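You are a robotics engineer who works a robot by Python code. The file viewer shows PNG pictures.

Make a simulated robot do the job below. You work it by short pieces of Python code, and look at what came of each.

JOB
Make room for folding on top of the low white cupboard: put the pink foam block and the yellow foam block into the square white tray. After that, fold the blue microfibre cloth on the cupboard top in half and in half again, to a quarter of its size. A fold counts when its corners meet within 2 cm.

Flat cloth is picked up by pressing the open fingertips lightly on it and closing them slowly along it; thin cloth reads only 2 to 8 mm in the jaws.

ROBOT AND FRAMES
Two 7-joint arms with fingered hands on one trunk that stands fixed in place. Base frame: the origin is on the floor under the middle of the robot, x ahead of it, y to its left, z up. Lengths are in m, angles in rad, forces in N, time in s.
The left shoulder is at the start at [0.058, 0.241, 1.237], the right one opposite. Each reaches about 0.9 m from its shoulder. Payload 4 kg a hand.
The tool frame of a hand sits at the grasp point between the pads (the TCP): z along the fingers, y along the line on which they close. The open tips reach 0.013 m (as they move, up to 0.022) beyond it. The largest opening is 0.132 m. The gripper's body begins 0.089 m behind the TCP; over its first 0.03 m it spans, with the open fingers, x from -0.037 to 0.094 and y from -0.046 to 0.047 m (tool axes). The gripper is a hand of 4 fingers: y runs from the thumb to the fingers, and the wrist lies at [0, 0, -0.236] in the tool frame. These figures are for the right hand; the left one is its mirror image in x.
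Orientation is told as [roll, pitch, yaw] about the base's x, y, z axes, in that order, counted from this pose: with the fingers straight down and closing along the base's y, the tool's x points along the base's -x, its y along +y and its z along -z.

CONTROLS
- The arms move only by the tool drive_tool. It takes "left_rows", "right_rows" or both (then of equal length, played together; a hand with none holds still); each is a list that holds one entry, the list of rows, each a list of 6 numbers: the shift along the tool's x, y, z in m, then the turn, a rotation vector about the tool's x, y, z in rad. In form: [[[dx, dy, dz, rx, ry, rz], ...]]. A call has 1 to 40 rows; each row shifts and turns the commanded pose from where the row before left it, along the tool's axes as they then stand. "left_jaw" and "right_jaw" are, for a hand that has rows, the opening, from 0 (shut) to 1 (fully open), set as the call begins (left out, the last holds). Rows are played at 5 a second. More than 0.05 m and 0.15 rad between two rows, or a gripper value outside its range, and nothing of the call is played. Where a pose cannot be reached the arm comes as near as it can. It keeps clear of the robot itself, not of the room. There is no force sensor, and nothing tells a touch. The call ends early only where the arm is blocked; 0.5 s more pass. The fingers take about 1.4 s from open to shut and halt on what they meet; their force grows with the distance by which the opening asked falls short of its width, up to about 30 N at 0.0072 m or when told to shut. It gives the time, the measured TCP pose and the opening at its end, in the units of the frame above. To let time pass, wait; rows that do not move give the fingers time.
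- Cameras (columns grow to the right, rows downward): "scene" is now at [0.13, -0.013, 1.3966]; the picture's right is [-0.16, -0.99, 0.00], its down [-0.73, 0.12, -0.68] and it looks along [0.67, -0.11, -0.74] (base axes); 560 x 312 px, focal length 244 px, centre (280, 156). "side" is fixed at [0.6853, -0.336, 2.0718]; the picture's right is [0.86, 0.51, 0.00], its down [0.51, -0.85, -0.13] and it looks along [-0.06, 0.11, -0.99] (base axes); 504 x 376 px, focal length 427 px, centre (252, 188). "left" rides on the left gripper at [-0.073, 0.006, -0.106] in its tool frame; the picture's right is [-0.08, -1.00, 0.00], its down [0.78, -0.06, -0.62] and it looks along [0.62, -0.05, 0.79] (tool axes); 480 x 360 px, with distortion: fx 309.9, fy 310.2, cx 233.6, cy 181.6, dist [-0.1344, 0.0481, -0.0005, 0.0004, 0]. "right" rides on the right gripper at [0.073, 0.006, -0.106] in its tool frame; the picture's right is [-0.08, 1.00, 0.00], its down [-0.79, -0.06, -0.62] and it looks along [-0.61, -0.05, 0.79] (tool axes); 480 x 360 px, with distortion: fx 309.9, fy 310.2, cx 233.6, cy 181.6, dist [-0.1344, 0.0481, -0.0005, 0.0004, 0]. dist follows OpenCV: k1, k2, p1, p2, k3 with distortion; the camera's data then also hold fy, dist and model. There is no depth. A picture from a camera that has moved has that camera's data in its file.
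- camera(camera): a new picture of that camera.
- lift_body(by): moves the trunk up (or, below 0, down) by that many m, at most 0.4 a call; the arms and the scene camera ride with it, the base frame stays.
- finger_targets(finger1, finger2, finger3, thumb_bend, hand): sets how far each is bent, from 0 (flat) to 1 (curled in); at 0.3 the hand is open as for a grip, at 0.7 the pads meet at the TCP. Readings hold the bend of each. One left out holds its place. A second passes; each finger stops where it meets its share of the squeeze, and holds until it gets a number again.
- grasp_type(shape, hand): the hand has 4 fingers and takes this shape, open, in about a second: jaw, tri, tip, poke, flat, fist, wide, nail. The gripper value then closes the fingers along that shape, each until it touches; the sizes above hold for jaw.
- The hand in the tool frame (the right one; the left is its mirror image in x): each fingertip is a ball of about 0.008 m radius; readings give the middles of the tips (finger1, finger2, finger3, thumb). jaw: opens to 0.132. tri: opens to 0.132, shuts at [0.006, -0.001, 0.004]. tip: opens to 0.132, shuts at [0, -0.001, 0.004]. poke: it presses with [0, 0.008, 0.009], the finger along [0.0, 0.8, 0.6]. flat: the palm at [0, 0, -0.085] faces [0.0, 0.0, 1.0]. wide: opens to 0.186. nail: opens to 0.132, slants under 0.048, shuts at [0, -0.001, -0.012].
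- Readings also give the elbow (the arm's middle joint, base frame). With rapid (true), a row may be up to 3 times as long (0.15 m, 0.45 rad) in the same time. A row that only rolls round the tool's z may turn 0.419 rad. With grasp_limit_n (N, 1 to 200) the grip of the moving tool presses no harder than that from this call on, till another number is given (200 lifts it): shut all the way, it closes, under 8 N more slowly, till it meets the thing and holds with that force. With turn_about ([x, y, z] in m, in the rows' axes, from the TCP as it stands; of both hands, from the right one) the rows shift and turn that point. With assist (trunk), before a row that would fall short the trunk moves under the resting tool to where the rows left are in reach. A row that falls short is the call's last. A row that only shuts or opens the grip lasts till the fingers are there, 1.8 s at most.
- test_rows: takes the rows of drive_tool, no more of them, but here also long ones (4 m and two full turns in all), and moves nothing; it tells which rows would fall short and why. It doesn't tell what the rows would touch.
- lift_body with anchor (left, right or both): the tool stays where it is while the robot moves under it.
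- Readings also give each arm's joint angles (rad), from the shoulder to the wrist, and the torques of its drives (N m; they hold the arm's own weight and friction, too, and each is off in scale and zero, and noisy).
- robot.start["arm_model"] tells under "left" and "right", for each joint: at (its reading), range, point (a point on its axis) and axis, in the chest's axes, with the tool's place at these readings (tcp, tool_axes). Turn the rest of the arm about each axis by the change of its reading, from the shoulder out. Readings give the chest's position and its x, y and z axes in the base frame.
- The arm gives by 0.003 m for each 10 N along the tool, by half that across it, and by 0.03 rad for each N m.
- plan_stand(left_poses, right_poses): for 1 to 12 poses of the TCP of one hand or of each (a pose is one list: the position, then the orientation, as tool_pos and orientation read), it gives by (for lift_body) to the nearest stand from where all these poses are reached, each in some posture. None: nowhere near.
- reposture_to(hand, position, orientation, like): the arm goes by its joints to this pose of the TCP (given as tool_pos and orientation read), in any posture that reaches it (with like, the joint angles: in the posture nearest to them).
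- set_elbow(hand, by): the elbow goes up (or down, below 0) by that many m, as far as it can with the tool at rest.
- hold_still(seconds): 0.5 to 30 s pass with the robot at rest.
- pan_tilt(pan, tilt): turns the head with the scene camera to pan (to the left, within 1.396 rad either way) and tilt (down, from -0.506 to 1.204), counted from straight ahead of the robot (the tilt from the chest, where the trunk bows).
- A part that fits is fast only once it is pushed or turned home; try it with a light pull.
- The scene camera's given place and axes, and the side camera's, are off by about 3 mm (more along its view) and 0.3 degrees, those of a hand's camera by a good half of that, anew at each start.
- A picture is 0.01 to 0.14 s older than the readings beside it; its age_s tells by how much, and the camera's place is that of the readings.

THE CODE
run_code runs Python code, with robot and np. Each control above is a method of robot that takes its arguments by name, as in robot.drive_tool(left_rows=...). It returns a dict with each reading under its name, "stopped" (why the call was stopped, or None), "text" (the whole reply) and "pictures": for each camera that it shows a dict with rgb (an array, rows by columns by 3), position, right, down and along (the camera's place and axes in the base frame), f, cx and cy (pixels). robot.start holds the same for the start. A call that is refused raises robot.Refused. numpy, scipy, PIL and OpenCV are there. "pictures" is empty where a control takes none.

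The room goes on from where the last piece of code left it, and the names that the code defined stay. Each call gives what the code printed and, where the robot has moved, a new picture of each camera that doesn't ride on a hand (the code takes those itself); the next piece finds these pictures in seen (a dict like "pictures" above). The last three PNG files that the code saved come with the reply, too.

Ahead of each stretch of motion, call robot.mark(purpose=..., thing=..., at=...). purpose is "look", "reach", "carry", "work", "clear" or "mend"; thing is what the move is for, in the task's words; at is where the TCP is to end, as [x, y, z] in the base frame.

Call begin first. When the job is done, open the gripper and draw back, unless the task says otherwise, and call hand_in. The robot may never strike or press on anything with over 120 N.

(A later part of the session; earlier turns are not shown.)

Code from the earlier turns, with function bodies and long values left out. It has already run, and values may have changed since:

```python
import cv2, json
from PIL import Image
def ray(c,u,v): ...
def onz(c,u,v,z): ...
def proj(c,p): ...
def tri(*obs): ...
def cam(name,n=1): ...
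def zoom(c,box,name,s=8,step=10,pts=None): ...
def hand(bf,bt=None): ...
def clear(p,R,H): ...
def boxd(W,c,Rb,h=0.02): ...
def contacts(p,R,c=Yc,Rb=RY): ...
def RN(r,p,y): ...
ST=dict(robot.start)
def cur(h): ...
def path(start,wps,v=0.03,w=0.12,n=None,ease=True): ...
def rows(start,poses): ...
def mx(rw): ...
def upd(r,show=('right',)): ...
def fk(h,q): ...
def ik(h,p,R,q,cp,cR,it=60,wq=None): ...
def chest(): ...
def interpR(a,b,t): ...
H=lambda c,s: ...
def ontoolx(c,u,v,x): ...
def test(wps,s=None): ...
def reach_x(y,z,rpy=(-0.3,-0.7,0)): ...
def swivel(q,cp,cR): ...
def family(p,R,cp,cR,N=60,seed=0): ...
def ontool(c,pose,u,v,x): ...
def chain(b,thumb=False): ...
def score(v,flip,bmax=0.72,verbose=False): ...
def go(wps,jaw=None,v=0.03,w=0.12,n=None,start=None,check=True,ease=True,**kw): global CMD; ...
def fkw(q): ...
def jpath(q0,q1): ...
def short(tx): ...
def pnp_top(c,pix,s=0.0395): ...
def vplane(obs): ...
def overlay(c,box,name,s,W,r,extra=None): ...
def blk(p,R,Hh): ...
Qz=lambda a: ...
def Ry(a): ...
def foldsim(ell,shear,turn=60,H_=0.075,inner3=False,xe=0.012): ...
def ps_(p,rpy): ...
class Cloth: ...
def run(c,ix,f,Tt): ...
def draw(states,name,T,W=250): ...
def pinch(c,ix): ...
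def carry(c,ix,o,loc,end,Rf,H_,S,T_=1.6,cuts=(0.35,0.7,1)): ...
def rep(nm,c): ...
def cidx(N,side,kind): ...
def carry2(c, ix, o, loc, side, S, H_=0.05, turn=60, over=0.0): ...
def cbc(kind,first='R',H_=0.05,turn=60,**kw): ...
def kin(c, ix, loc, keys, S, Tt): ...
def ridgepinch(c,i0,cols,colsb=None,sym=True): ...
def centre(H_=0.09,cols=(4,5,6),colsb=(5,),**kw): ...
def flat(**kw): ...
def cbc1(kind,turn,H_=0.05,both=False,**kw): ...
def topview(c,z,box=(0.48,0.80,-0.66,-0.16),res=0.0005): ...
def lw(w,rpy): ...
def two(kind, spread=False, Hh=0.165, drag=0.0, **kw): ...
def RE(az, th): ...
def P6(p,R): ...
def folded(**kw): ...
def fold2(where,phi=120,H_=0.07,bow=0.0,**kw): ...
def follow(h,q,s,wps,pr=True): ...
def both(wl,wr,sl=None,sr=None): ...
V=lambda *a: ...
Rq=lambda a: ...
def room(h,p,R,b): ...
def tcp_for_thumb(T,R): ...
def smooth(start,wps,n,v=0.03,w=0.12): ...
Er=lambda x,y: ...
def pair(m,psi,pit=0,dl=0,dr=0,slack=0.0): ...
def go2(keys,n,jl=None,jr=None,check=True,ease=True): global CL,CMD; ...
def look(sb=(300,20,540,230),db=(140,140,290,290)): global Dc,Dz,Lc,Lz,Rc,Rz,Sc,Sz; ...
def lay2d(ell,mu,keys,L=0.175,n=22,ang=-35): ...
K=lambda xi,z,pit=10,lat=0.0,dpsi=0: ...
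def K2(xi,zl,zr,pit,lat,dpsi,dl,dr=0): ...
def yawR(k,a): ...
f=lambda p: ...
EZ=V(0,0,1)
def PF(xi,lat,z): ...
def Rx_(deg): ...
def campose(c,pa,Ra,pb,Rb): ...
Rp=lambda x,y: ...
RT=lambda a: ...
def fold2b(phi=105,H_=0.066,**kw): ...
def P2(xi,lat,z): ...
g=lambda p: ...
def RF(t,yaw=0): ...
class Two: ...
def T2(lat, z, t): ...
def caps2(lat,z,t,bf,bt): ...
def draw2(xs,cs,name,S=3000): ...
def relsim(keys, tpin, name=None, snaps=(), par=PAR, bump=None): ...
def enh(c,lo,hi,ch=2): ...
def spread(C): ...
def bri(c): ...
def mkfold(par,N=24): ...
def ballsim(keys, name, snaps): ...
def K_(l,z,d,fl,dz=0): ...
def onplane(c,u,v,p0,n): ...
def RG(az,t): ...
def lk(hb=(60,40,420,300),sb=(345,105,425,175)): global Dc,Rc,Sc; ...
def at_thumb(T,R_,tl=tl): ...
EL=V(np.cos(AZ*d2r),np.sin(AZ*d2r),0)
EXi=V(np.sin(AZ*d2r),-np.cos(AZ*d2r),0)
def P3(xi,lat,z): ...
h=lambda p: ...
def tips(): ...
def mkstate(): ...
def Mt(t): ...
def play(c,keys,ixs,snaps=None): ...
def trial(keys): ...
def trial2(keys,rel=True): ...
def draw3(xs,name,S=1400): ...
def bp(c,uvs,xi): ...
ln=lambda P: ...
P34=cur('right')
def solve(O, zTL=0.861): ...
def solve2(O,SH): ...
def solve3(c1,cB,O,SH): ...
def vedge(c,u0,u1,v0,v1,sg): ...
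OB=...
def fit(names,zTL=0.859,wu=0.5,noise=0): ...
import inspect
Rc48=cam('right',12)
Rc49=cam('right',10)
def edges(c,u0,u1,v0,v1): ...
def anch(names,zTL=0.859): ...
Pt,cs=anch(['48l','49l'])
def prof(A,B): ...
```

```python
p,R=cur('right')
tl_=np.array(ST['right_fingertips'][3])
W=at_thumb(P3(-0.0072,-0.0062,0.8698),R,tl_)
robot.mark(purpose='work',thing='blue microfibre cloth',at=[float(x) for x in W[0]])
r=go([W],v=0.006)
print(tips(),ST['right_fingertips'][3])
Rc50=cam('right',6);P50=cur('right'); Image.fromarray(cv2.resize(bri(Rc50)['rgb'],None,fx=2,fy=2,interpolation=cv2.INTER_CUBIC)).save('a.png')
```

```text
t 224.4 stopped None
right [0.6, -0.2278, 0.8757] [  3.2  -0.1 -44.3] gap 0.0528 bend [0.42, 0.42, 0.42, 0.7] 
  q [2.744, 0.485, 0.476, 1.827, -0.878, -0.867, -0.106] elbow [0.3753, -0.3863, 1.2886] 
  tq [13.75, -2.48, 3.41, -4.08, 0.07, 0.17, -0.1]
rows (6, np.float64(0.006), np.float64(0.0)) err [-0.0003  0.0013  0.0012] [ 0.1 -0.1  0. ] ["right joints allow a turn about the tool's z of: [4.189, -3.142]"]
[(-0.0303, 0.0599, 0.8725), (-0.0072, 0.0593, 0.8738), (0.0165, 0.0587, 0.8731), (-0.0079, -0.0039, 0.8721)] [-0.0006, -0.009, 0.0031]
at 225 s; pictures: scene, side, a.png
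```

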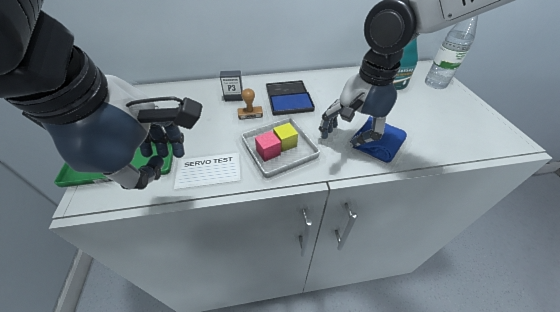

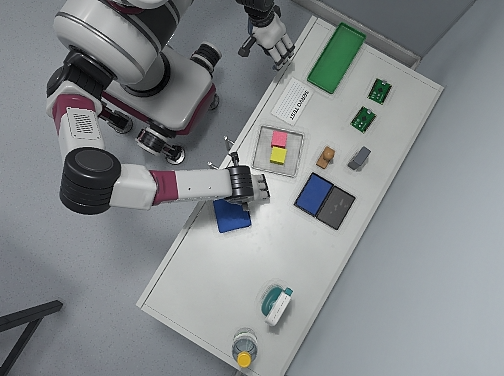

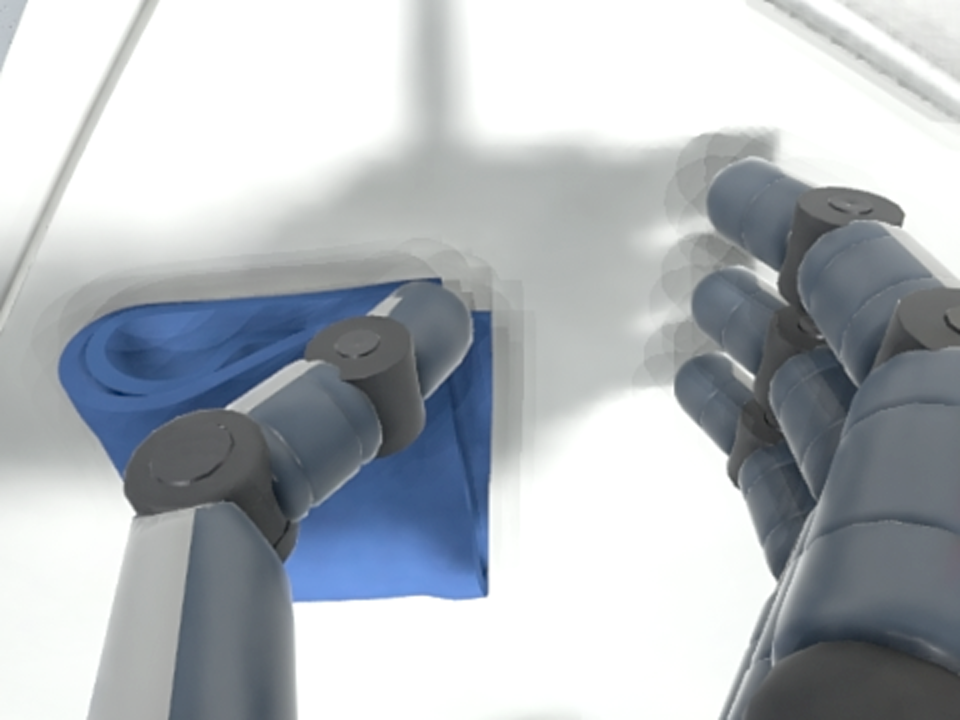

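```python
p,R=cur('right')
tgt=(np.array([p[0],p[1]-0.0005,0.899]),R)
robot.mark(purpose='clear',thing='blue microfibre cloth',at=[float(x) for x in tgt[0]])
r=go([tgt],v=0.007)
print(tips())
Rc51=cam('right',12);P51=cur('right'); Image.fromarray(cv2.resize(bri(Rc51)['rgb'],None,fx=2,fy=2,interpolation=cv2.INTER_CUBIC)).save('a.png')
zoom(enh(Rc51,40,120),(100,105,260,170),'b.png',s=7,step=10)
zoom(bri(Rc51),(190,102,260,157),'c.png',s=14,step=5)
```

```text
t 226.1 stopped None
right [0.6003, -0.2306, 0.8983] [  3.1   0.  -44.4] gap 0.0528 bend [0.42, 0.42, 0.42, 0.7] 
  q [2.784, 0.494, 0.489, 1.817, -0.846, -0.92, -0.127] elbow [0.3646, -0.3935, 1.2923] 
  tq [14.53, -1.63, 3.55, -4.17, 0.1, 0.07, -0.13]
rows (6, np.float64(0.006), np.float64(0.0)) err [ 0.0003 -0.0023 -0.0007] [-0.   0.1 -0.1] ["right joints allow a turn about the tool's z of: [4.189, -3.142]"]
[(-0.0281, 0.0581, 0.895), (-0.005, 0.0575, 0.8963), (0.0187, 0.0568, 0.8956), (-0.0058, -0.0057, 0.8947)]
at 226 s; pictures: scene, side, a.png, b.png, c.png
```

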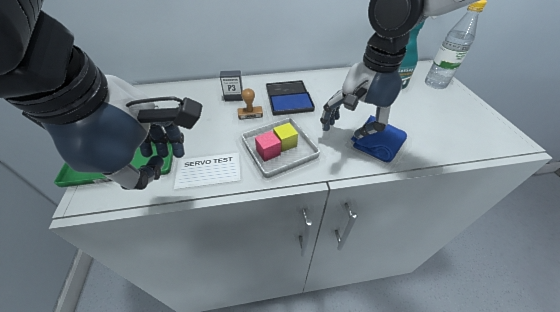

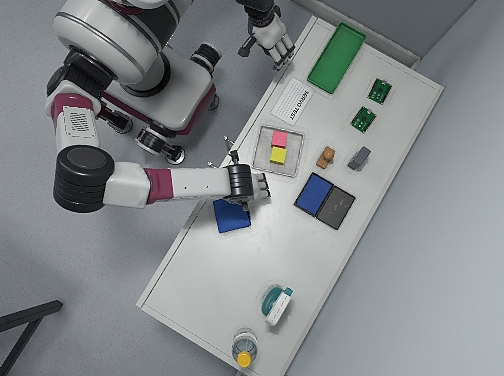

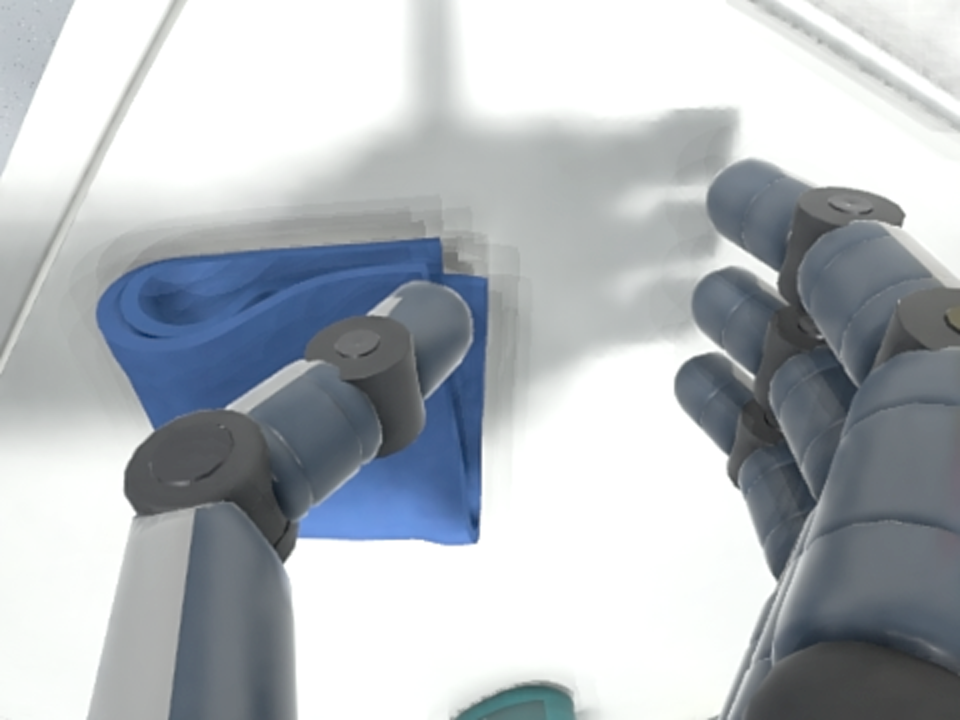

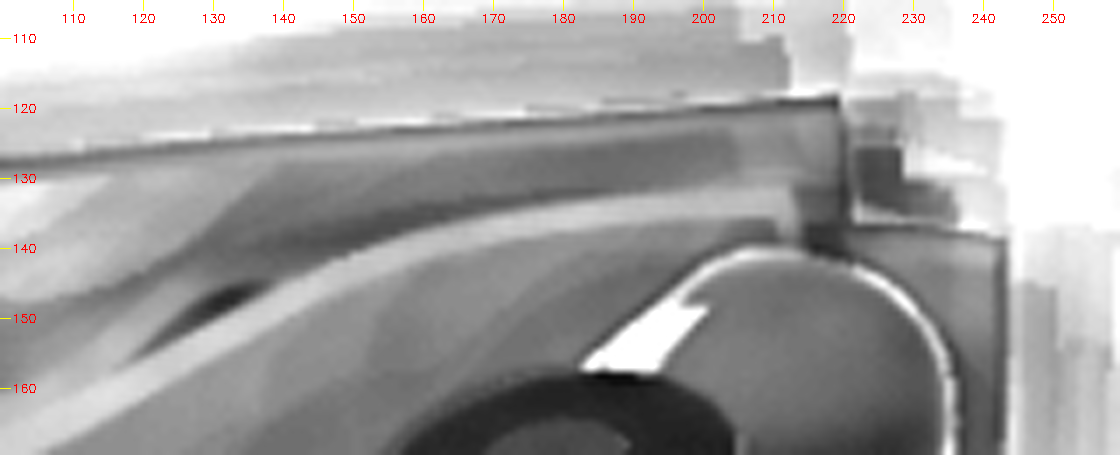

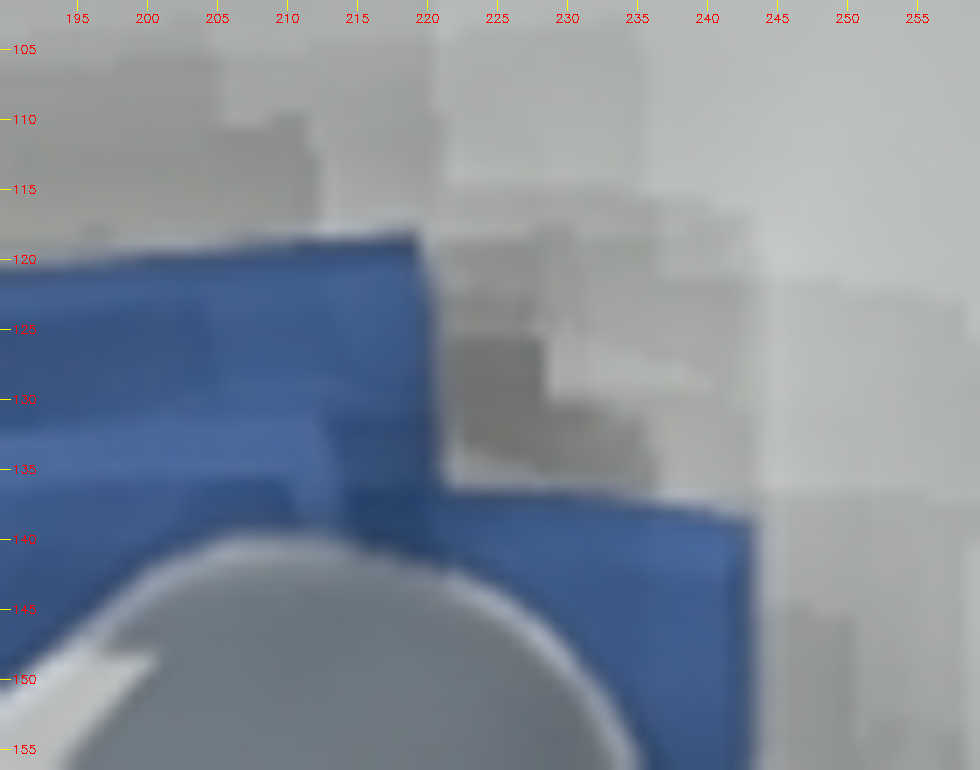

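```python
p,R=cur('right')
mid=(p+EZ*0.02-EL*0.015+EXi*0.003,RG(45.5,-2))
robot.mark(purpose='clear',thing='blue microfibre cloth',at=[float(x) for x in P34[0]])
r=go([mid,P34],v=0.015)
Rc52=cam('right',12);P52=cur('right'); Image.fromarray(cv2.resize(Rc52['rgb'],None,fx=2,fy=2,interpolation=cv2.INTER_CUBIC)).save('a.png')
zoom(bri(Rc52),(305,30,375,85),'b.png',s=14,step=5)
```

```text
t 228.2 stopped None
right [0.5689, -0.293, 0.9295] [  0.2   0.5 -44.7] gap 0.0528 bend [0.42, 0.42, 0.42, 0.7] 
  q [2.902, 0.628, 0.417, 1.869, -0.876, -1.051, -0.201] elbow [0.3202, -0.4342, 1.3048] 
  tq [13.21, -5.27, 4.18, -4.33, 0.15, -0.01, -0.06]
rows (8, np.float64(0.014), np.float64(0.01)) err [-0.0004 -0.0004 -0.0016] [ 0.3  0.  -0.2] ["right joints allow a turn about the tool's z of: [3.316, -2.967]"]
at 228 s; pictures: scene, side, a.png, b.png
```

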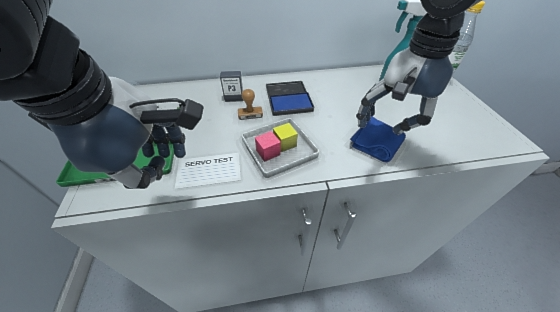

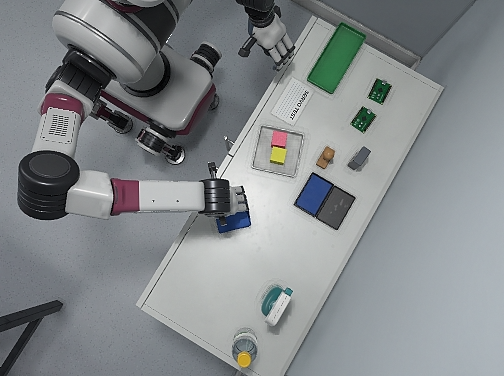

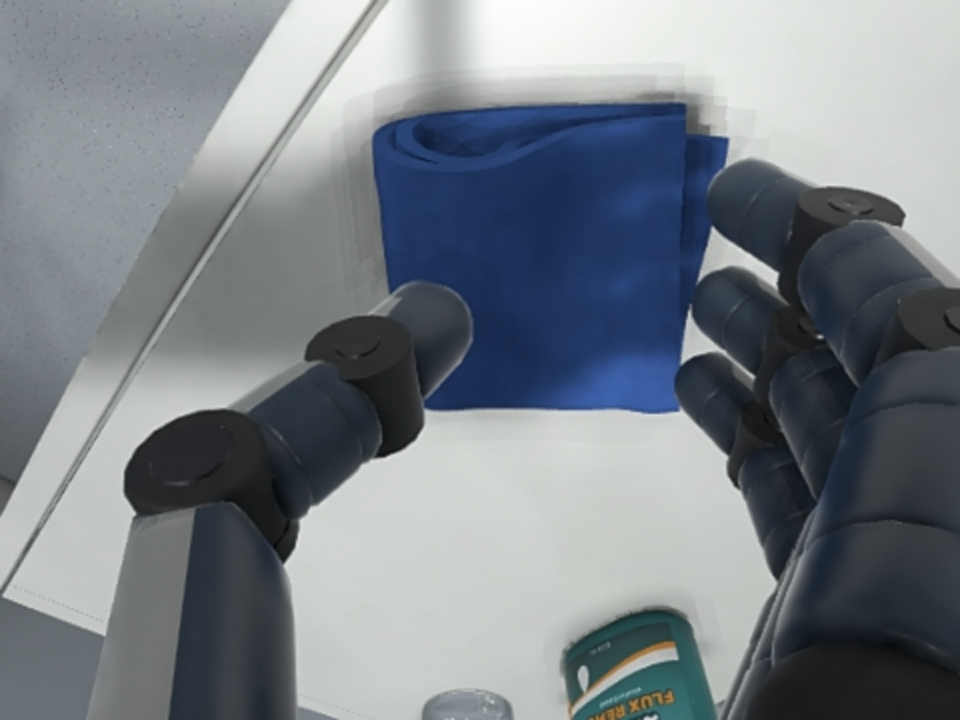

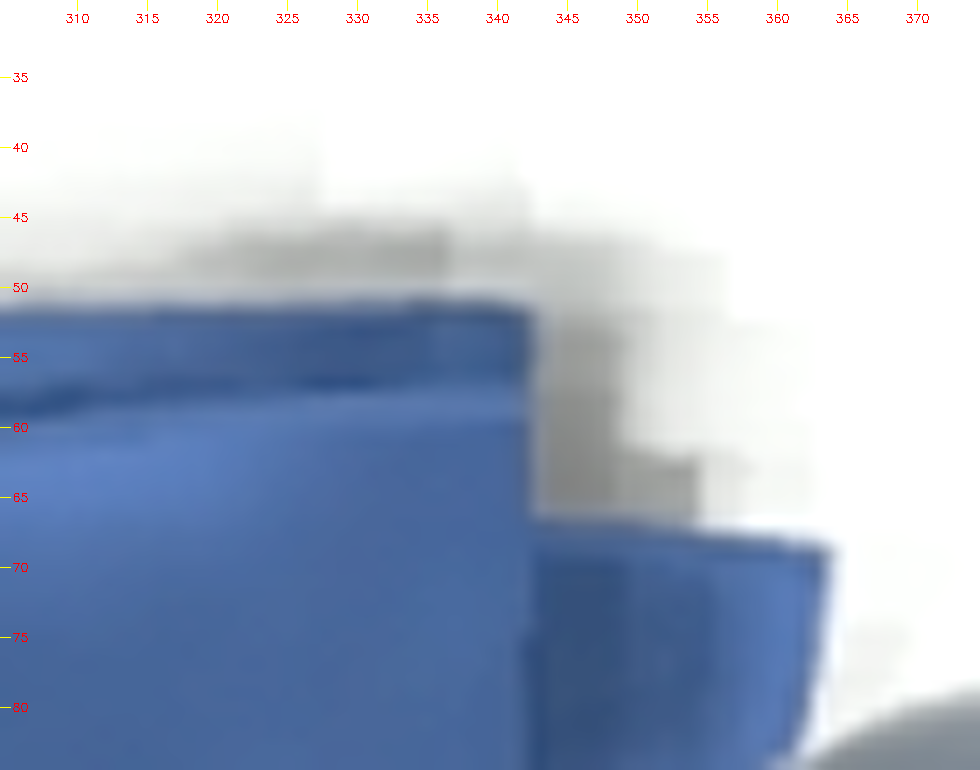

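```python
OB['51l']=(Rc51,{'TL':(219.4,118.0),'BR':(212.4,131.3),'TR':(243.3,138.4)})
OB['52l']=(Rc52,{'TL':(342.3,51.05),'BR':(342.0,57.1),'TR':(363.8,68.2)})
o=fit(['51l','52l'],0.859);print({k:(v[0].round(1),v[1].round(2)) for k,v in o.items()})
B=o['BR'][0];T=o['TR'][0]
for dz in (2,4):
    BL=np.array([3.7,-0.3,-dz]);TL=np.zeros(3)
    P={'BL':BL,'TL':TL,'TR':T,'BR':B};ks=list(P)
    print(dz,{a+'-'+b:(round(np.linalg.norm((P[a]-P[b])[:2]),1),round(np.linalg.norm(P[a]-P[b]),1)) for i,a in enumerate(ks) for b in ks[i+1:]})
S=np.array([np.concatenate([v[0] for v in fit(['51l','52l'],0.859,noise=0.3).values()]) for _ in range(40)]);print(S.std(0).round(1))
```

```text
{'BR': (array([-0.7, -3.9, 14.2]), array([-0.44, -0.33,  0.46,  0.37])), 'TR': (array([ 7.8, 10.5,  9.5]), array([-0.44, -0.32,  0.47,  0.36]))}
2 {'BL-TL': (np.float64(3.7), np.float64(4.2)), 'BL-TR': (np.float64(11.5), np.float64(16.3)), 'BL-BR': (np.float64(5.7), np.float64(17.1)), 'TL-TR': (np.float64(13.1), np.float64(16.1)), 'TL-BR': (np.float64(4.0), np.float64(14.7)), 'TR-BR': (np.float64(16.7), np.float64(17.4))}
4 {'BL-TL': (np.float64(3.7), np.float64(5.5)), 'BL-TR': (np.float64(11.5), np.float64(17.7)), 'BL-BR': (np.float64(5.7), np.float64(19.0)), 'TL-TR': (np.float64(13.1), np.float64(16.1)), 'TL-BR': (np.float64(4.0), np.float64(14.7)), 'TR-BR': (np.float64(16.7), np.float64(17.4))}
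[0.4 0.3 1.  0.4 0.3 0.8]
at 228 s; pictures: none, as the robot has not moved
```

```python
zoom(bri(Rc48),(200,190,270,245),'a.png',s=12,step=5)
zoom(bri(Rc51),(200,230,270,285),'b.png',s=12,step=5)
zoom(bri(Rc52),(300,165,370,220),'c.png',s=12,step=5)
for c_,pts in ((Rc48,[(224.2,55),(225.8,72)]),(Rc51,[(219.6,118.5),(221.3,136)]),(Rc49,[(219.8,116),(221.5,133)])):
    print([h(onz(c_,*q,0.861)) for q in pts])
```

```text
[(-0.0093, -0.002, 0.861), (-0.0012, -0.0022, 0.861)]
[(-0.0088, -0.0005, 0.861), (0.0013, -0.0009, 0.861)]
[(-0.0099, -0.0022, 0.861), (-0.0001, -0.0025, 0.861)]
at 228 s; pictures: a.png, b.png, c.png
```

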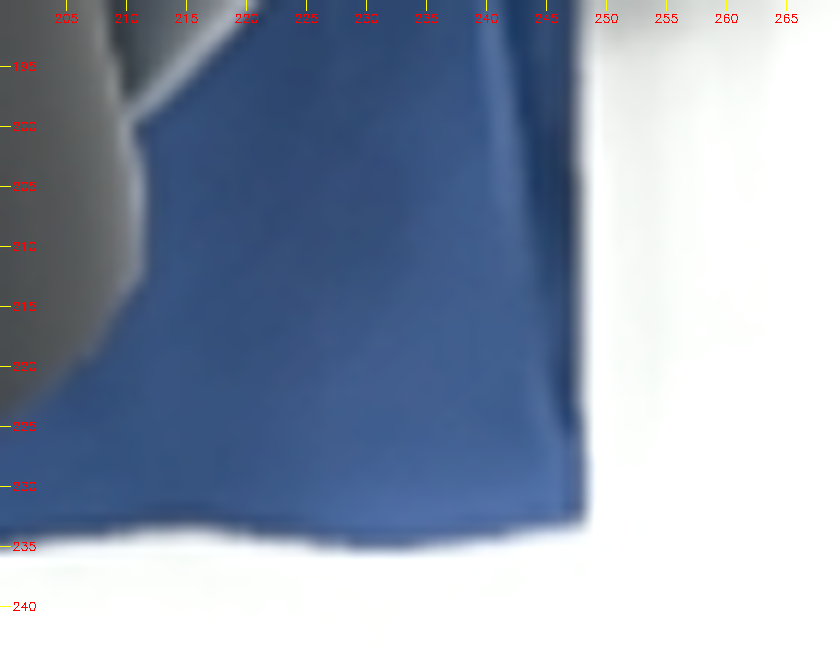

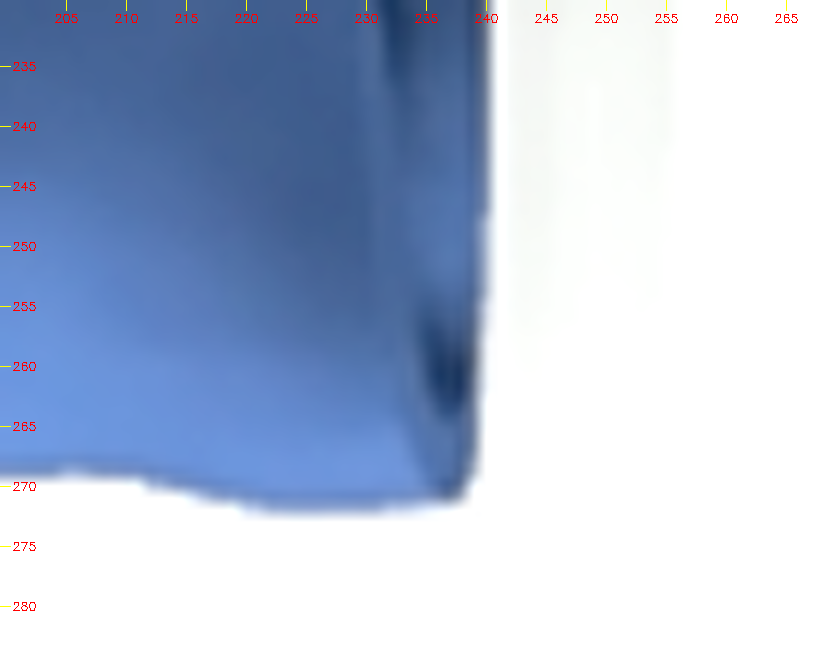

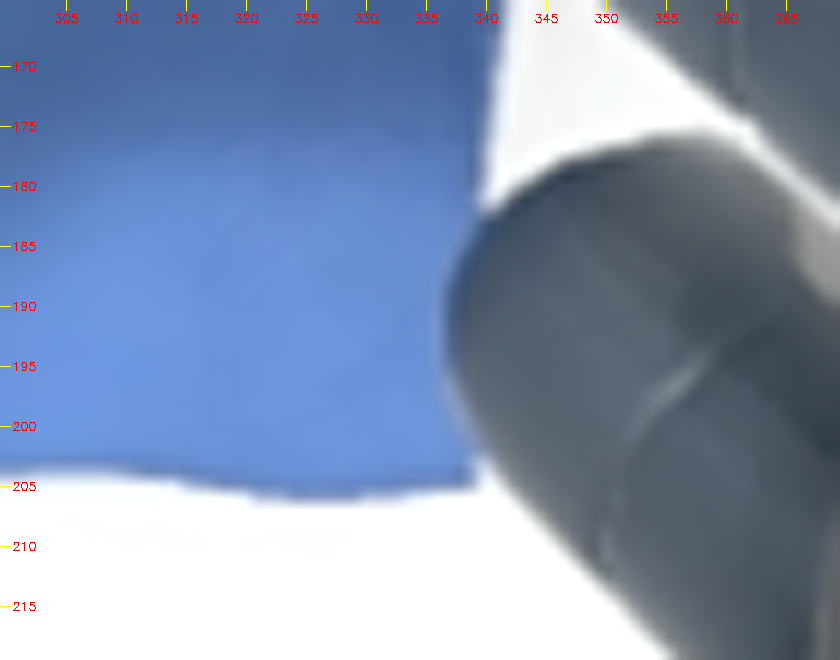

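```python
try:
    t_=tri((Rc48,248,233),(Rc51,238,271),(Rc52,339.3,205))
except Exception as e:
    t_=tri((Rc48,(248,233)),(Rc51,(238,271)),(Rc52,(339.3,205)))
print(t_)
print(h(t_[0] if isinstance(t_,tuple) else t_))
print(cur('left'),ST['left_bend'],ST['left_shape'],ST['right_shape'],ST['left_elbow'],ST['left_joint angles'])
pl,Rl=cur('left');print([ (pl+Rl@np.array(t)).round(3) for t in ST['left_fingertips']])
print(robot.start['left_tool_pos'],robot.start['right_tool_pos'],robot.start['left_orientation'],robot.start['right_orientation'])
```

```text
(array([ 0.6611, -0.2938,  0.8879]), [0.0006, 0.0004, 0.0007])
(0.0814, -0.0016, 0.8879)
(array([0.4808, 0.1208, 0.981 ]), array([[ 0.17332357,  0.95134505,  0.25475781],
       [ 0.9848629 , -0.16689886, -0.04679563],
       [-0.002     ,  0.2590123 , -0.96587195]])) [0.56, 0.56, 0.56, 0.95] fingers fingers [0.3525, 0.4362, 1.2685] [2.663, 0.688, 1.22, 2.295, 1.836, 1.264, -1.801]
[array([0.508, 0.093, 0.985]), array([0.512, 0.116, 0.983]), array([0.515, 0.138, 0.985]), array([0.489, 0.119, 0.989])]
[0.4957, 0.0075, 1.0814] [0.3756, -0.3756, 1.0726] [-0.001, -0.001, 0.0] [0.0, 0.0, -0.002]
at 228 s; pictures: none, as the robot has not moved
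```

```python
pr,Rr=cur('right');pl,Rl=cur('left')
tr_=(np.array([0.44,-0.37,1.02]),Rr);midr=(pr+np.array([-0.03,-0.018,0.045]),Rr)
tl2=(pl+np.array([-0.025,0.025,0.035]),Rl)
n=10
rr=rows((pr,Rr),path((pr,Rr),[midr,tr_],0.03,0.12,n))
rl=rows((pl,Rl),path((pl,Rl),[tl2],0.03,0.12,n))
tx=robot.test_rows(right_rows=[rr],left_rows=[rl])['text'];print(tx)
if 'fall short' not in tx:
    robot.mark(purpose='clear',thing='blue microfibre cloth',at=[float(x) for x in tr_[0]])
    r=upd(robot.drive_tool(right_rows=[rr],left_rows=[rl],right_jaw=1.0,left_jaw=1.0),show=('right','left'))
```

```text
every row is in reach
left fingertips at the last pose, as now bent (base frame): [[0.483, 0.117, 1.018], [0.487, 0.14, 1.017], [0.491, 0.163, 1.018], [0.464, 0.144, 1.023]]
right fingertips at the last pose, as now bent (base frame): [[0.462, -0.313, 1.015], [0.478, -0.329, 1.016], [0.495, -0.346, 1.015], [0.434, -0.374, 1.018]]
t 230.5 stopped None
right [0.4408, -0.3674, 1.0194] [  0.3   0.2 -44.9] gap 0.1315 bend [0.3, 0.3, 0.3, 0.3] 
  q [2.981, 1.325, 0.981, 2.138, -1.134, -1.81, 0.007] elbow [0.2052, -0.5653, 1.1672] 
  tq [7.19, -10.21, 5.06, -3.24, 0.14, 0.01, -0.12]
left [0.456, 0.1451, 1.0163] [  15.1   -0.1 -100. ] gap 0.1315 bend [0.29, 0.3, 0.3, 0.31] 
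  q [2.698, 0.803, 1.349, 2.339, 1.936, 1.398, -1.834] elbow [0.3317, 0.4678, 1.2558] 
  tq [9.73, -6.08, 4.33, -3.67, -0.3, -0.23, 0.22]
at 231 s; pictures: scene, side
```

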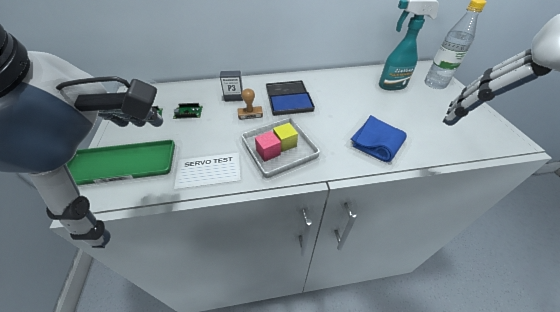

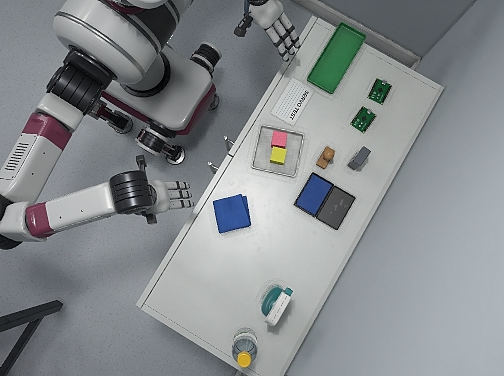

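```python
s=cam('side',10);sc=cam('scene',10)
zoom(s,(195,115,315,245),'a.png',s=7)
zoom(sc,(230,100,420,190),'b.png',s=5)
s0=robot.start['pictures']['side']['rgb']
im=np.concatenate([s0[0:376,120:460],s['rgb'][0:376,120:460]],1)
Image.fromarray(cv2.resize(im,None,fx=2,fy=2,interpolation=cv2.INTER_CUBIC)).save('c.png')
def area(rgb,box):
    a=rgb[box[1]:box[3],box[0]:box[2]].astype(int);return int(((a[...,2]-a[...,0])>45).sum())
print(area(s0,(170,170,292,290)),area(s['rgb'],(170,170,292,290)))
```

```text
3047 1098
at 231 s; pictures: a.png, b.png, c.png
```

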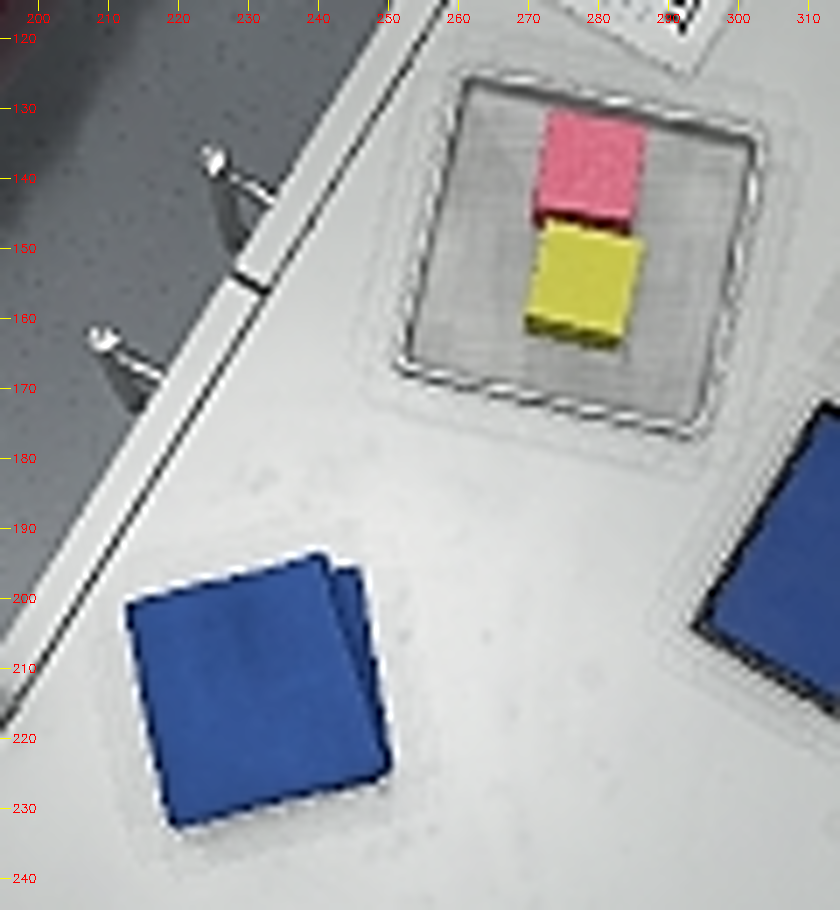

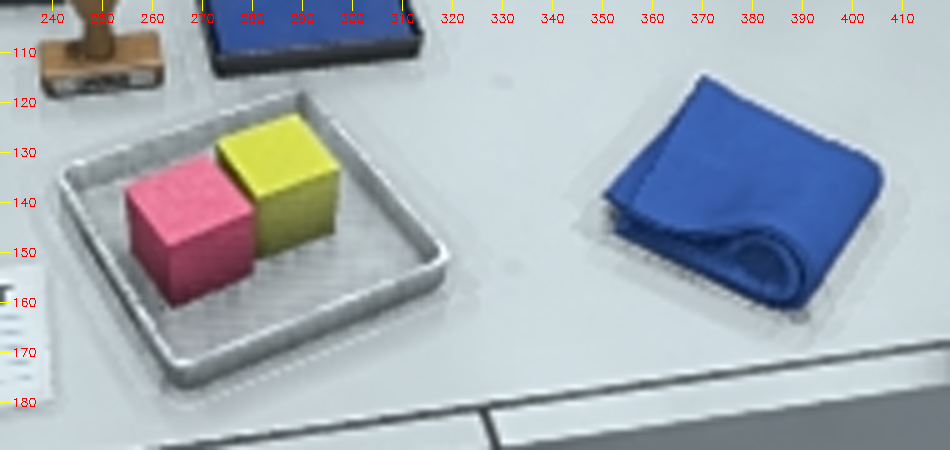

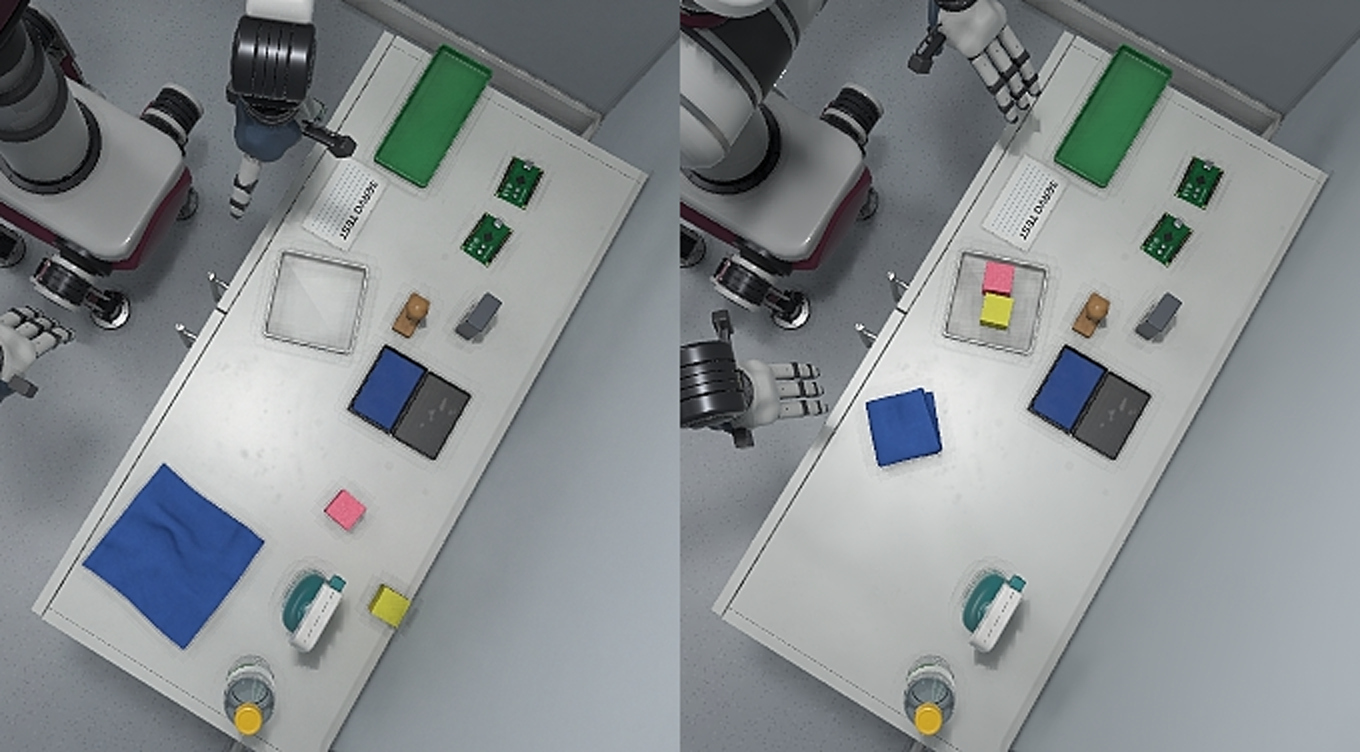

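Request:
hand_in()

```text
Handed in.
```

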